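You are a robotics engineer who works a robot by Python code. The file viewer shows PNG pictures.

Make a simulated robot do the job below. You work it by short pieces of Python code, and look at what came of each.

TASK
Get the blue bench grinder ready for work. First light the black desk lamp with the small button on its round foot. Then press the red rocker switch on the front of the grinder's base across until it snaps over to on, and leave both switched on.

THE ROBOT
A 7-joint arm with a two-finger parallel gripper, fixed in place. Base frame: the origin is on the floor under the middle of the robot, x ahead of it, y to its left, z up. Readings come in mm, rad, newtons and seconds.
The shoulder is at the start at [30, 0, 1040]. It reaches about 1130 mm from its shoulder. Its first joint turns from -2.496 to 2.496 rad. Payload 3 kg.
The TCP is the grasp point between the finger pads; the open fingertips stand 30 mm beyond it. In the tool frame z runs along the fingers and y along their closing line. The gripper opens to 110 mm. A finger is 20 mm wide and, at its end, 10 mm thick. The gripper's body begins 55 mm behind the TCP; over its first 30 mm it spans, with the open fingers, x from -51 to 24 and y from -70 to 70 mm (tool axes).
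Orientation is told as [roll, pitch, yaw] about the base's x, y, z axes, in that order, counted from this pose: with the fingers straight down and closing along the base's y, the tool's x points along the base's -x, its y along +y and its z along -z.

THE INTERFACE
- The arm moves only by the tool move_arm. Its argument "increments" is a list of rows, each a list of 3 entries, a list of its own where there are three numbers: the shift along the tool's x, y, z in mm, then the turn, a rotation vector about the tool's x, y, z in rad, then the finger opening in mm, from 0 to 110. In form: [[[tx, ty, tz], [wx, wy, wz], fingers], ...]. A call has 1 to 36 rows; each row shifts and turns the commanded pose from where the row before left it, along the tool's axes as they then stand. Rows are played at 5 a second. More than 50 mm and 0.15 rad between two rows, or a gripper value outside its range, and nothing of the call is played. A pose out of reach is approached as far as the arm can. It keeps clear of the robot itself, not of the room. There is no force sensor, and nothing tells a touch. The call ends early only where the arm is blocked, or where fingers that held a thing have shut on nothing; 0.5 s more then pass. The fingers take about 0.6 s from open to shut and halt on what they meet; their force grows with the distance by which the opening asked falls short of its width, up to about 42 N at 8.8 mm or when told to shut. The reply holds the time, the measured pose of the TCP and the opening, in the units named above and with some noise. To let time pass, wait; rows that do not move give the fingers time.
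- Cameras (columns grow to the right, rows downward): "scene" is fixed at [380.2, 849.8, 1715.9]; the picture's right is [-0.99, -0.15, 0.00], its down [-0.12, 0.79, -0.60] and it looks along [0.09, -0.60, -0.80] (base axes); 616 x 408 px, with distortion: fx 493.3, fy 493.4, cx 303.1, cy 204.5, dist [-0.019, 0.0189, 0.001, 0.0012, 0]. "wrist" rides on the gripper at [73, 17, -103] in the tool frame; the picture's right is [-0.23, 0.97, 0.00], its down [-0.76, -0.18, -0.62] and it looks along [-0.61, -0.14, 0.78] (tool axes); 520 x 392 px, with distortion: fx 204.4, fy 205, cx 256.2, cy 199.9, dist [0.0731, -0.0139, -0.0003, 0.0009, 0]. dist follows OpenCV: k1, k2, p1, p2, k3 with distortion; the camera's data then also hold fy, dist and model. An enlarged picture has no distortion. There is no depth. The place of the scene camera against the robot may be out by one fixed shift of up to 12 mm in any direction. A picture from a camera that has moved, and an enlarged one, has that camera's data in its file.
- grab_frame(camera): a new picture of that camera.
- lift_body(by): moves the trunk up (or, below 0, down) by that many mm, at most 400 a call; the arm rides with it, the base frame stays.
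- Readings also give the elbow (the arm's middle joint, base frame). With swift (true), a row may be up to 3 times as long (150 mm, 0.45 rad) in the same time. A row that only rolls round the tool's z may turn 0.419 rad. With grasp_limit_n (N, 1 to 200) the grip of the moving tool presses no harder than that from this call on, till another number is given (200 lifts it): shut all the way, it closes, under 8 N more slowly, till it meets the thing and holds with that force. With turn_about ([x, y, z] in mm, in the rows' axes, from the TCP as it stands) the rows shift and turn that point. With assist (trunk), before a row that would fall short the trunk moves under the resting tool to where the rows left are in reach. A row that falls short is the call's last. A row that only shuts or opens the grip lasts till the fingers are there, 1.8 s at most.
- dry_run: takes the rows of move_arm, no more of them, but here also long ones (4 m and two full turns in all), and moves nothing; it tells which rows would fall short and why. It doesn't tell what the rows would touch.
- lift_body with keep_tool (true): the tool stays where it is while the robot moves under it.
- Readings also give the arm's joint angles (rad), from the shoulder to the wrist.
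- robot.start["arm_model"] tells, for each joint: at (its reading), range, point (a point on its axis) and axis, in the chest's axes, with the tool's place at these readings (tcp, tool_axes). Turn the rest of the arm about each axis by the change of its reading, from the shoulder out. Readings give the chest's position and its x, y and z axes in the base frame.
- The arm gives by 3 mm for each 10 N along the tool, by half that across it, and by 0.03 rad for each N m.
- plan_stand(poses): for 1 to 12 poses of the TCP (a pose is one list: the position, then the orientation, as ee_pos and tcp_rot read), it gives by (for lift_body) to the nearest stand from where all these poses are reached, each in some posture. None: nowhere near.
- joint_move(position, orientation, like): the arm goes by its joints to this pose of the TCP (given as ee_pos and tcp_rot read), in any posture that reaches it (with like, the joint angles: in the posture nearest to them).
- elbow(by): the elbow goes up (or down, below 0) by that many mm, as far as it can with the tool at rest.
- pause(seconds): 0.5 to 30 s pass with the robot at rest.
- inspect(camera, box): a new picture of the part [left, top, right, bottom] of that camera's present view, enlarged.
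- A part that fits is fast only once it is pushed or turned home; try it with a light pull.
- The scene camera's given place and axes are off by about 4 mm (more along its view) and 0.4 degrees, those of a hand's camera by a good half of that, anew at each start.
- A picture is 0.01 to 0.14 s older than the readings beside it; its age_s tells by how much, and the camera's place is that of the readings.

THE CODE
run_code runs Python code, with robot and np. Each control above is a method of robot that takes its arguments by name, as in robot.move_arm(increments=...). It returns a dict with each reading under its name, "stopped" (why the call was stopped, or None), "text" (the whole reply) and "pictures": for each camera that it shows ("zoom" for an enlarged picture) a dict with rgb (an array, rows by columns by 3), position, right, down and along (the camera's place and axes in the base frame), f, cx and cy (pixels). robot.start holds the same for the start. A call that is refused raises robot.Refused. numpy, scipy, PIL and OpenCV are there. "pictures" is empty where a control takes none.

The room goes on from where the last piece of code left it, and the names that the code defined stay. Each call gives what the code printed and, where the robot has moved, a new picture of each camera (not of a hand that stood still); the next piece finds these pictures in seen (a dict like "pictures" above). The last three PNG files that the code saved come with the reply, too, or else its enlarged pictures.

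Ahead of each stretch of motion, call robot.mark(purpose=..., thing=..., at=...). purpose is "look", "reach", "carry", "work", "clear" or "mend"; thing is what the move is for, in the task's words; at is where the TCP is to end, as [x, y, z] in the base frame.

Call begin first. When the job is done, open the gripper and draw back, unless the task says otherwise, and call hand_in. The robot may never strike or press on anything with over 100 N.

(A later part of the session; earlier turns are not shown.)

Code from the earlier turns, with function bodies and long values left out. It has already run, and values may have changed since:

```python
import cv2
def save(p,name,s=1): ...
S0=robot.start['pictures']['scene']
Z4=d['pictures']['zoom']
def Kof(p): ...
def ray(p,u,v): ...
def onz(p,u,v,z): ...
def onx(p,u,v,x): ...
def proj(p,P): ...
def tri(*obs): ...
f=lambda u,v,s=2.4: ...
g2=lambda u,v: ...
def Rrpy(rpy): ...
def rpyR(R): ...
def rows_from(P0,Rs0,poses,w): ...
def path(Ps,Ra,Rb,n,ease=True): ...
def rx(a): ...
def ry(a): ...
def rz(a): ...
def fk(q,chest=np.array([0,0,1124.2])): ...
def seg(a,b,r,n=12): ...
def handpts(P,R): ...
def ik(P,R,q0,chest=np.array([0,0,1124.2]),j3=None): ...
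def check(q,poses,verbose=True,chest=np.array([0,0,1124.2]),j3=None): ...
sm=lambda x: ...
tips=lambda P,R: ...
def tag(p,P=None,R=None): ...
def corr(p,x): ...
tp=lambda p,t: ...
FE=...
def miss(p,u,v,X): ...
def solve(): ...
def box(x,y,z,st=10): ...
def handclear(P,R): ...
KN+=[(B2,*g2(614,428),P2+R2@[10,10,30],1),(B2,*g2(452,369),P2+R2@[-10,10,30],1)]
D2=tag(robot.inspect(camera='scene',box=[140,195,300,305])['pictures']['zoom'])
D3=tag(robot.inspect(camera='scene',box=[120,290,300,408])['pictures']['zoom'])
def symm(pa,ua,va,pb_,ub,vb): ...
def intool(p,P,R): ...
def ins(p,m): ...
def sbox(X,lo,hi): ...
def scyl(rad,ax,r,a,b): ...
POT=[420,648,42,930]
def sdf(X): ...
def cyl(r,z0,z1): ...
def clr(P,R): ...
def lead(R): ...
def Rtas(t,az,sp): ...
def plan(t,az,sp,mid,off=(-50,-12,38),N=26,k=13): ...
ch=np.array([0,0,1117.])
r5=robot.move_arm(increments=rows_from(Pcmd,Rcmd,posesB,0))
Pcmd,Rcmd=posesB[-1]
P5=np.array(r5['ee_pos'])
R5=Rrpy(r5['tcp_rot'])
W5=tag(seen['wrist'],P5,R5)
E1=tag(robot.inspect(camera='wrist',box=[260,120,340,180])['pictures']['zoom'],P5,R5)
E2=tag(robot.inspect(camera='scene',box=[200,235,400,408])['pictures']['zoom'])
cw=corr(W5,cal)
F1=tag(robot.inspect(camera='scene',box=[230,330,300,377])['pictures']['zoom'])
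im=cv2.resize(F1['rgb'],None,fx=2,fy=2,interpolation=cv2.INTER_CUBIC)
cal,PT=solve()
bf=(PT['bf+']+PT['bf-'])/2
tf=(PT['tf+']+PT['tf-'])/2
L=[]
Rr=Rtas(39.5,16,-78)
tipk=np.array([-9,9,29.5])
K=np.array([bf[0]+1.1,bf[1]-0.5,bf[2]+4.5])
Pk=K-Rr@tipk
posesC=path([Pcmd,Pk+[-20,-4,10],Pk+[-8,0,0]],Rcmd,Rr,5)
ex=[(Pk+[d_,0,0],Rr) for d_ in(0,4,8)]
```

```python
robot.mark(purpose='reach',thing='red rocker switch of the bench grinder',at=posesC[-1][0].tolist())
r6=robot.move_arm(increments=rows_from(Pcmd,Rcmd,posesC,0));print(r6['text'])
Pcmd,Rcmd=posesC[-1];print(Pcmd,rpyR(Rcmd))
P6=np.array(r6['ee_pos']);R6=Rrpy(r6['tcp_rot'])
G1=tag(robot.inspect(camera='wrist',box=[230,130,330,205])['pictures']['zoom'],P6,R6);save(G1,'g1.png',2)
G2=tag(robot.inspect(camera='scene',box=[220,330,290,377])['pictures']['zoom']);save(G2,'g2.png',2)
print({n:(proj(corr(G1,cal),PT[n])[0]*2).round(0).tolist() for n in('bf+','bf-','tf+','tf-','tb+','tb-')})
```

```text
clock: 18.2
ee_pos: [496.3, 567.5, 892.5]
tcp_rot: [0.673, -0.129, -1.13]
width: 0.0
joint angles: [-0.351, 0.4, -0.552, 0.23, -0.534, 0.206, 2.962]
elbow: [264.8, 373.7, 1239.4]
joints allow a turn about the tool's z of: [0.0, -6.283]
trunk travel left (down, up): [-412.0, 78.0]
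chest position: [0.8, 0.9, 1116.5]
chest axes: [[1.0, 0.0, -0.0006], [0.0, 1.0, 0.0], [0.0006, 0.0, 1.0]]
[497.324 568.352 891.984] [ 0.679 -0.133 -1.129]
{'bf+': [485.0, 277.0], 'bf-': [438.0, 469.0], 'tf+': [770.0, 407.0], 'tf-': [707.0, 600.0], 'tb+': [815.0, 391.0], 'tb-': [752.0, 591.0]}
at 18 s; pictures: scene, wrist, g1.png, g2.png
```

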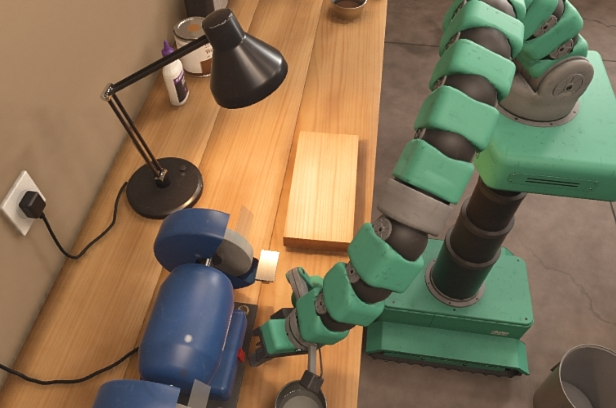

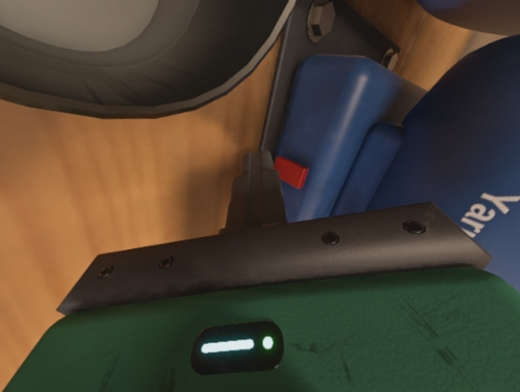

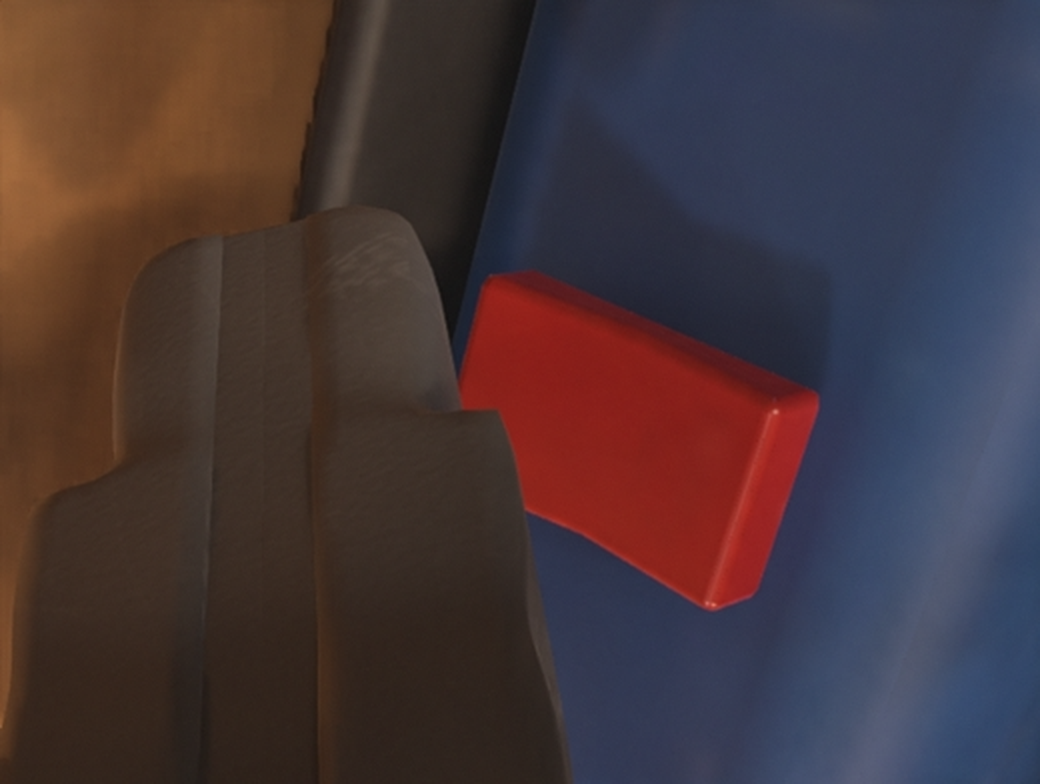

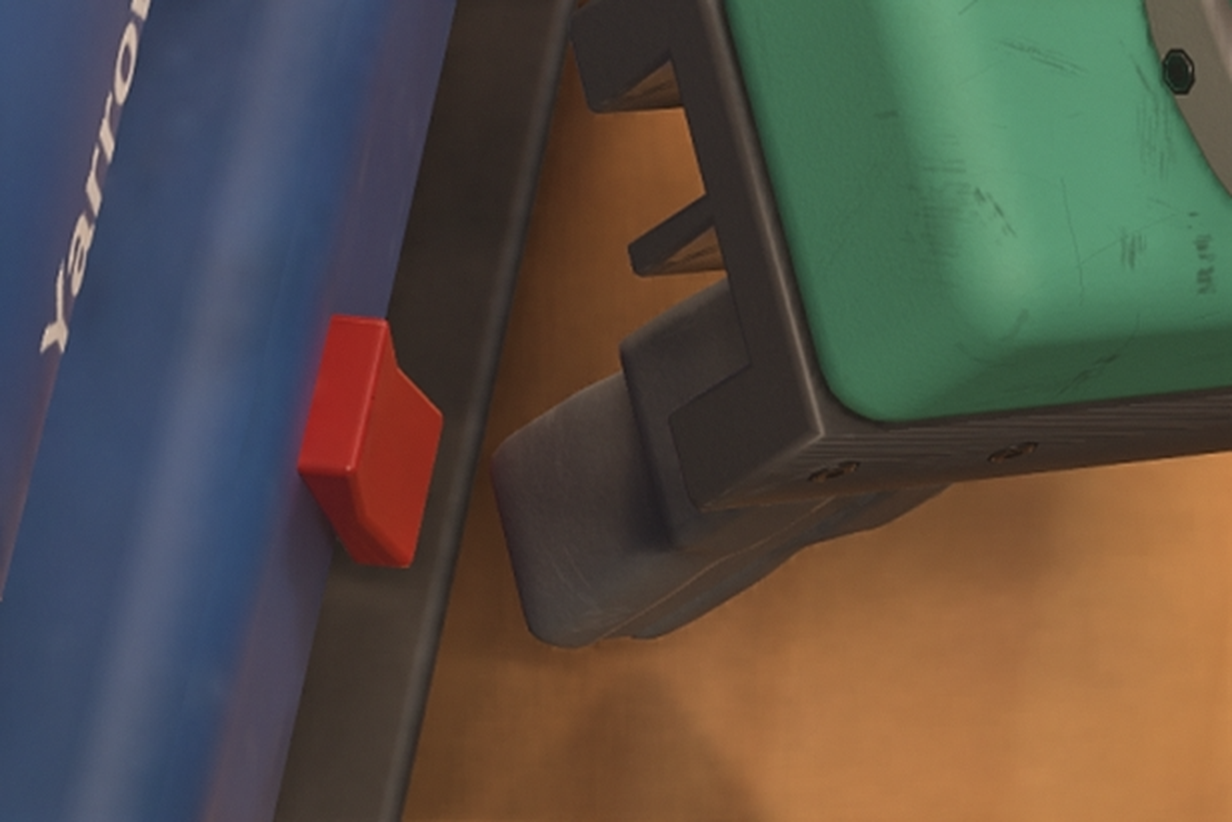

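```python
poses=[(Pk+np.array(d_),Rr) for d_ in([-4,0.3,0],[0,0.5,-0.5],[3,0.5,-1],[5.5,0.5,-1.5],[5.5,0.5,-1.5])]
rows=rows_from(Pcmd,Rcmd,poses,0)
t=robot.dry_run(increments=rows)['text'];print(t);assert t.startswith('every')
robot.mark(purpose='work',thing='red rocker switch of the bench grinder',at=poses[-1][0].tolist())
r7=robot.move_arm(increments=rows);print(r7['text'])
Pcmd,Rcmd=poses[-1];print(Pcmd,rpyR(Rcmd))
P7=np.array(r7['ee_pos']);R7=Rrpy(r7['tcp_rot'])
H1=tag(robot.inspect(camera='wrist',box=[230,130,330,205])['pictures']['zoom'],P7,R7);save(H1,'h1.png',2)
H2=tag(robot.inspect(camera='scene',box=[220,330,290,377])['pictures']['zoom']);save(H2,'h2.png',2)
H3=tag(robot.inspect(camera='scene',box=[140,195,300,305])['pictures']['zoom']);save(H3,'h3.png',2)
```

```text
every row is in reach
clock: 19.2
ee_pos: [505.7, 568.3, 892.1]
tcp_rot: [0.671, -0.132, -1.129]
width: 0.0
joint angles: [-0.386, 0.405, -0.513, 0.234, -0.571, 0.201, 2.95]
elbow: [275.4, 376.8, 1237.6]
joints allow a turn about the tool's z of: [0.0, -6.283]
trunk travel left (down, up): [-412.0, 78.0]
chest position: [0.9, 0.6, 1117.3]
chest axes: [[1.0, 0.0, 0.0001], [0.0, 1.0, 0.0], [-0.0001, 0.0, 1.0]]
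[510.824 568.852 890.484] [ 0.679 -0.133 -1.129]
at 20 s; pictures: scene, wrist, h1.png, h2.png, h3.png
```

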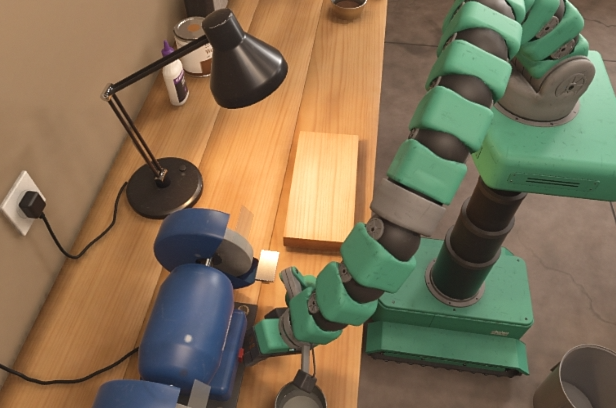

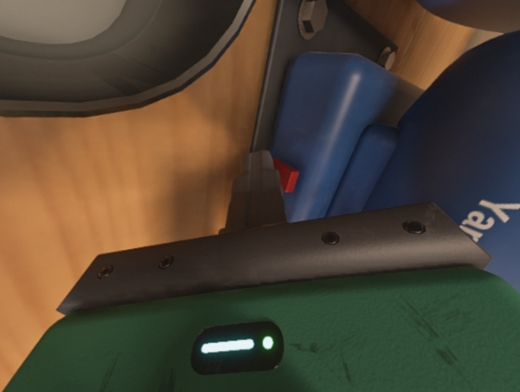

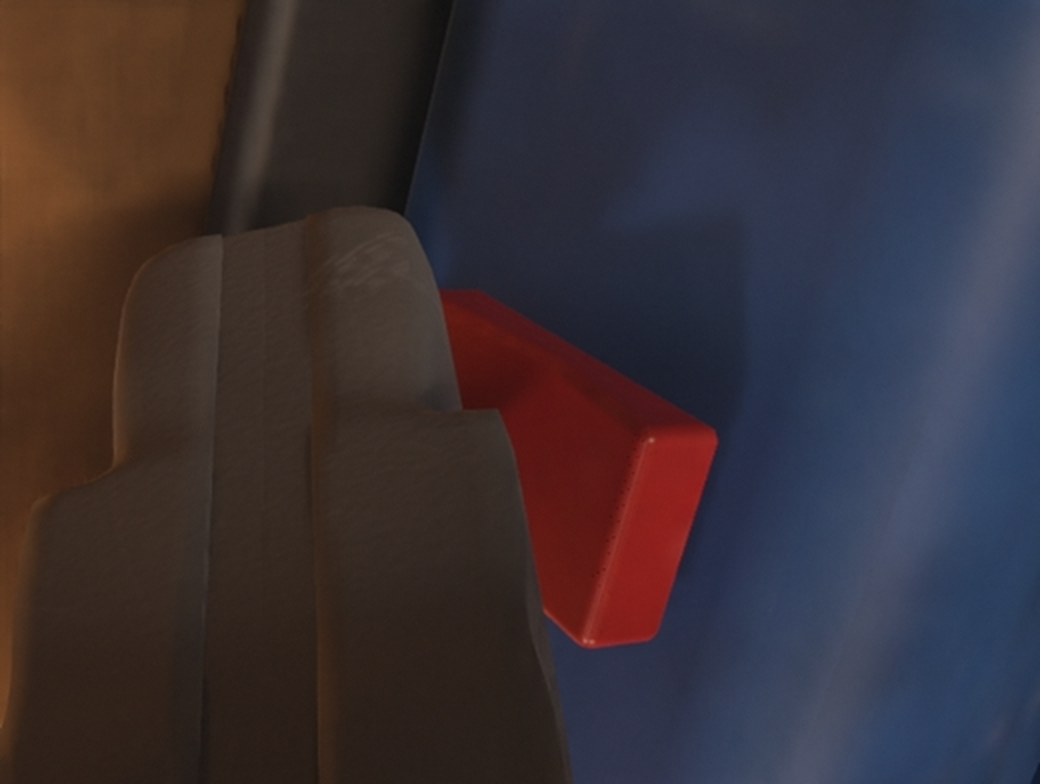

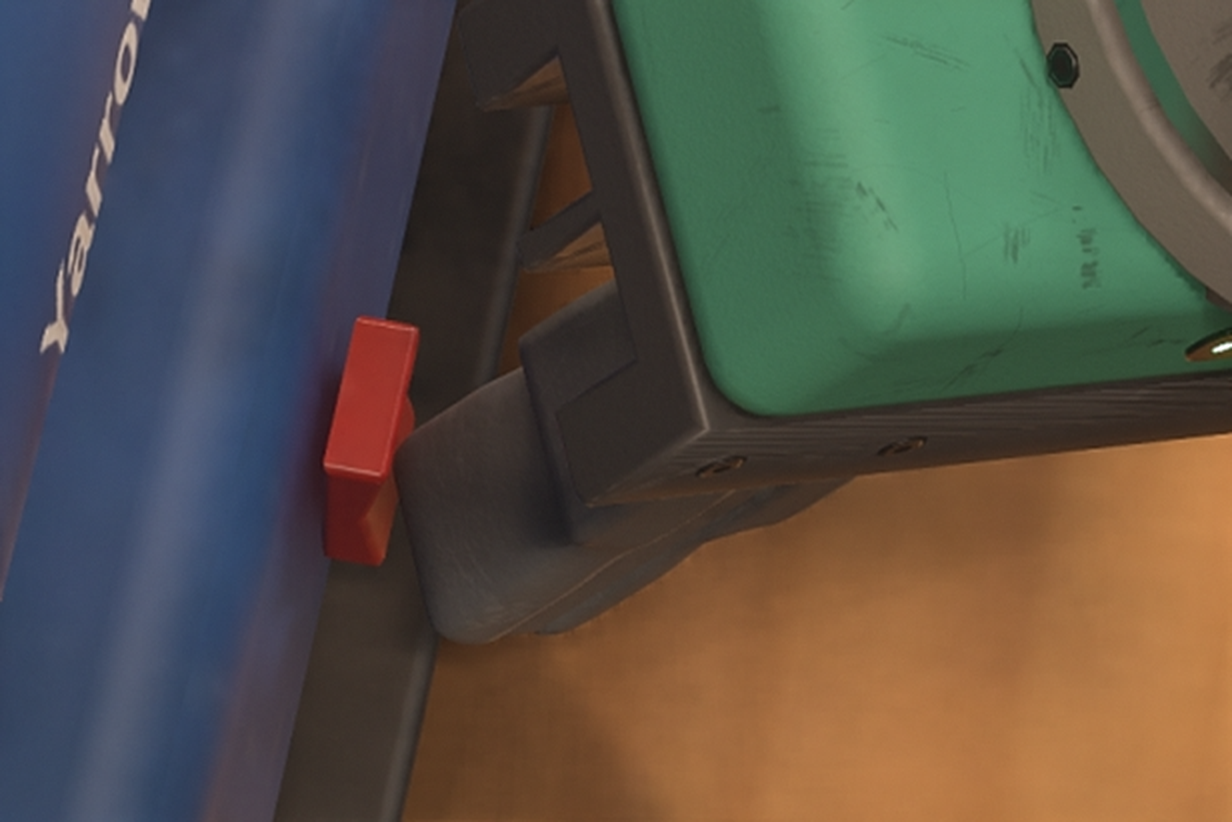

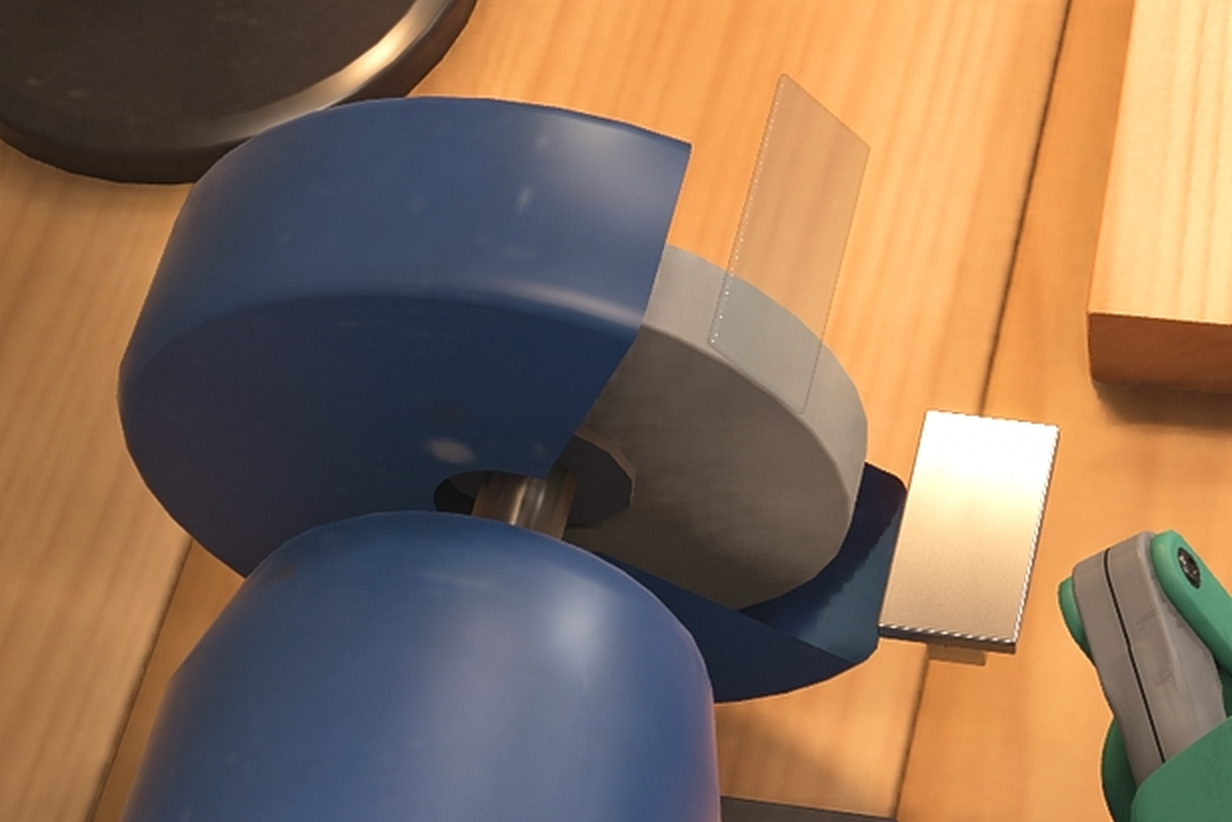

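```python
Re=Rtas(22,18,-66)
Pe=np.array([385,525,1025.])
ps=path([Pcmd,Pcmd+[-22,-3,7],Pcmd+[-65,-20,55],Pe],Rcmd,Re,10)
wid=[0,0,0,0,20,45,70,95,110,110]
for (P,R),w in zip(ps,wid):
    fg=np.r_[box((-11,11),(w/2,w/2+10),(-55,30)),box((-11,11),(-w/2-10,-w/2),(-55,30))]
    print(P.round(0),min(clr(P,R).items(),key=lambda x:x[1]),min(((k,int(v.min())) for k,v in sdf(P+fg@R.T).items()),key=lambda x:x[1]))
rows=rows_from(Pcmd,Rcmd,ps,wid)
t=robot.dry_run(increments=rows)['text'];print(t)
assert t.startswith('every') and min(min(clr(*p).values()) for p in ps)>=15
robot.mark(purpose='clear',thing='red rocker switch of the bench grinder',at=Pe.tolist())
r8=robot.move_arm(increments=rows);print(r8['text'])
Pcmd,Rcmd=ps[-1]
I1=robot.inspect(camera='scene',box=[220,330,290,377])['pictures']['zoom']
I2=robot.inspect(camera='scene',box=[140,195,300,305])['pictures']['zoom']
save(np.concatenate([np.concatenate([G2['rgb'],I1['rgb']],1),np.concatenate([D2['rgb'],I2['rgb']],1)],0),'cmp.png')
```

```text
[503. 568. 893.] ('motor', 20) ('base', 8)
[487. 565. 899.] ('pot', 28) ('bench', 19)
[469. 560. 913.] ('pot', 43) ('bench', 32)
[455. 554. 931.] ('pot', 55) ('pot', 49)
[442. 547. 951.] ('pot', 70) ('pot', 49)
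[429. 541. 970.] ('pot', 87) ('pot', 51)
[415. 536. 988.] ('shields', 100) ('pot', 59)
[ 401.  530. 1006.] ('shields', 110) ('pot', 72)
[ 390.  527. 1019.] ('shields', 118) ('pot', 83)
[ 385.  525. 1025.] ('shields', 122) ('pot', 88)
every row is in reach
clock: 24.4
ee_pos: [384.3, 524.5, 1026.2]
tcp_rot: [0.353, -0.151, -0.862]
width: 109.9
joint angles: [-0.974, 0.244, -0.126, 0.391, -0.182, 0.192, 2.143]
elbow: [201.1, 362.7, 1420.1]
joints allow a turn about the tool's z of: [1.047, -5.411]
trunk travel left (down, up): [-412.0, 78.0]
chest position: [-0.0, 0.1, 1118.0]
chest axes: [[1.0, 0.0, -0.0005], [0.0, 1.0, -0.0001], [0.0005, 0.0001, 1.0]]
at 24 s; pictures: scene, wrist, cmp.png
```

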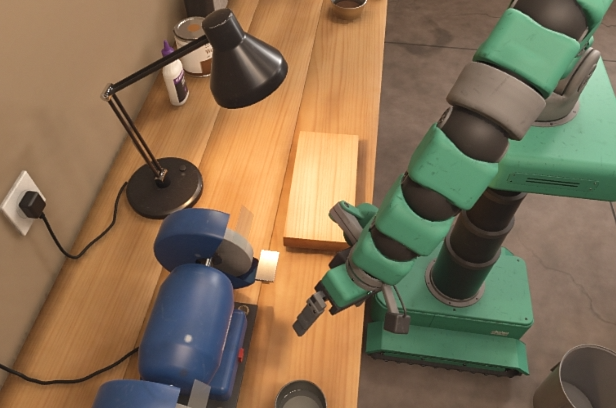

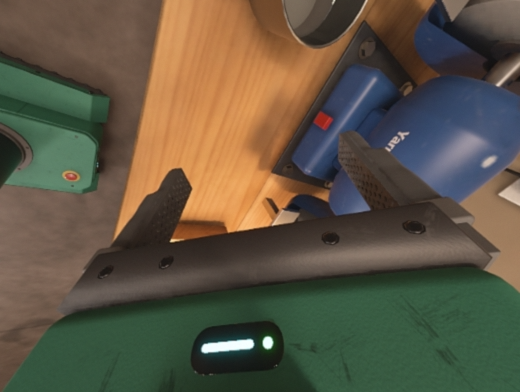

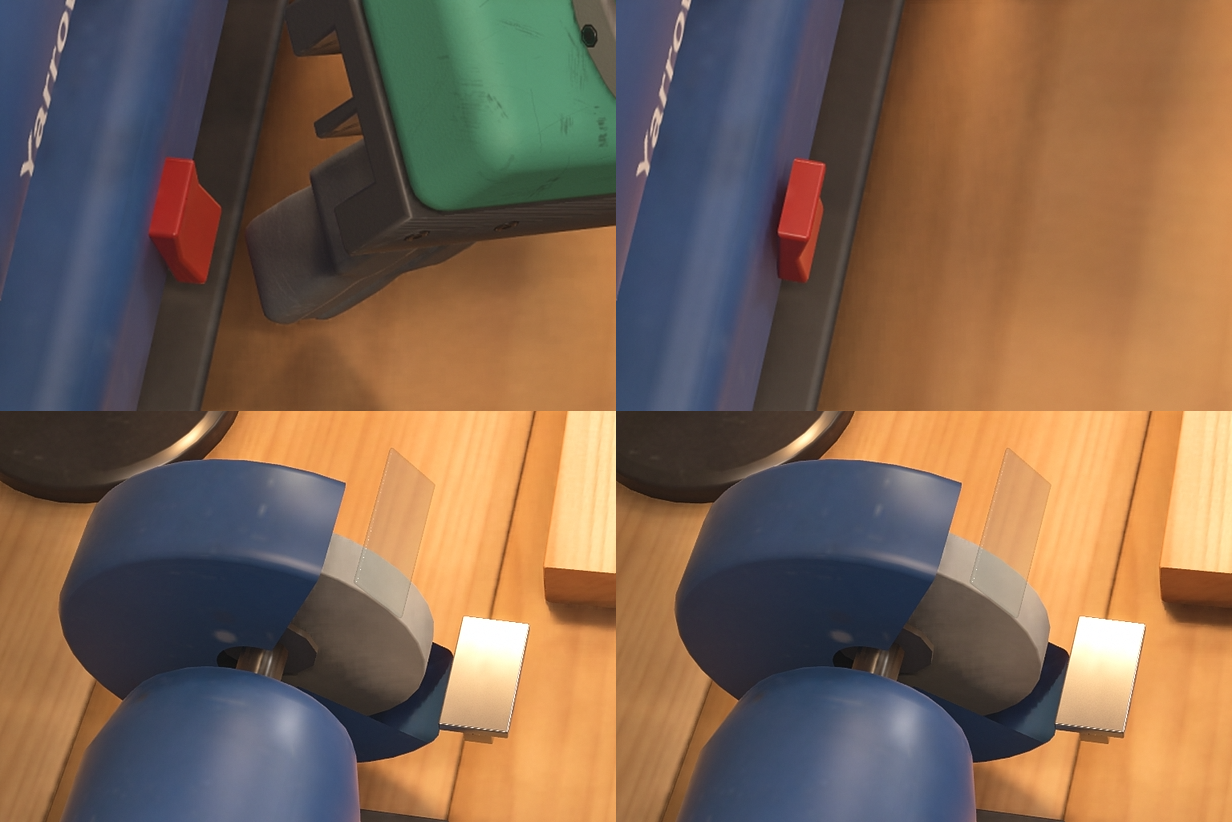

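```python
import time
ims=[]
for i in range(4):
    ims.append(robot.inspect(camera='scene',box=[195,225,270,280])['pictures']['zoom']['rgb']);time.sleep(0.37)
save(np.concatenate([np.concatenate(ims[:2],1),np.concatenate(ims[2:],1)],0),'spin.png')
S9=robot.grab_frame(camera='scene')['pictures']['scene']
save(np.concatenate([S0['rgb'],S9['rgb']],1),'be.png')
```

```text
at 29 s; pictures: spin.png, be.png
```

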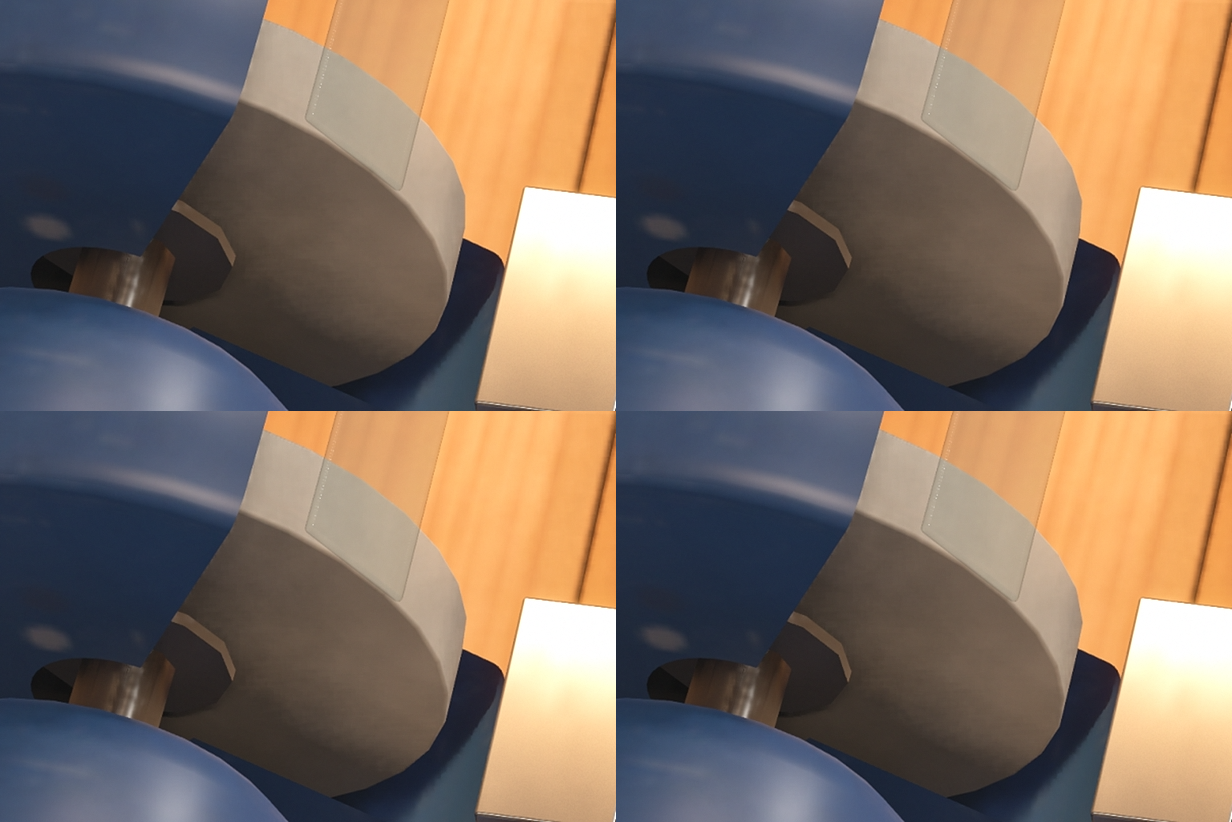

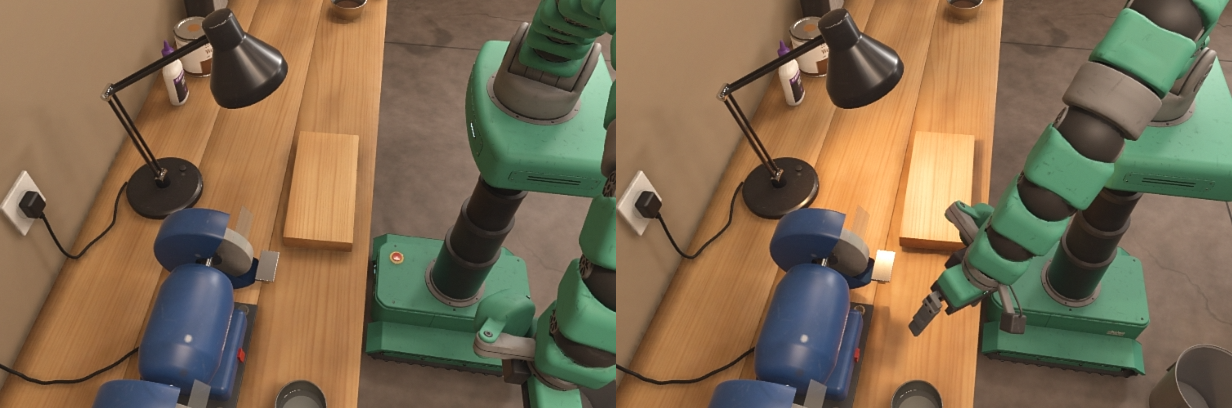

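Request:
hand_in()

```text
Handed in.
```

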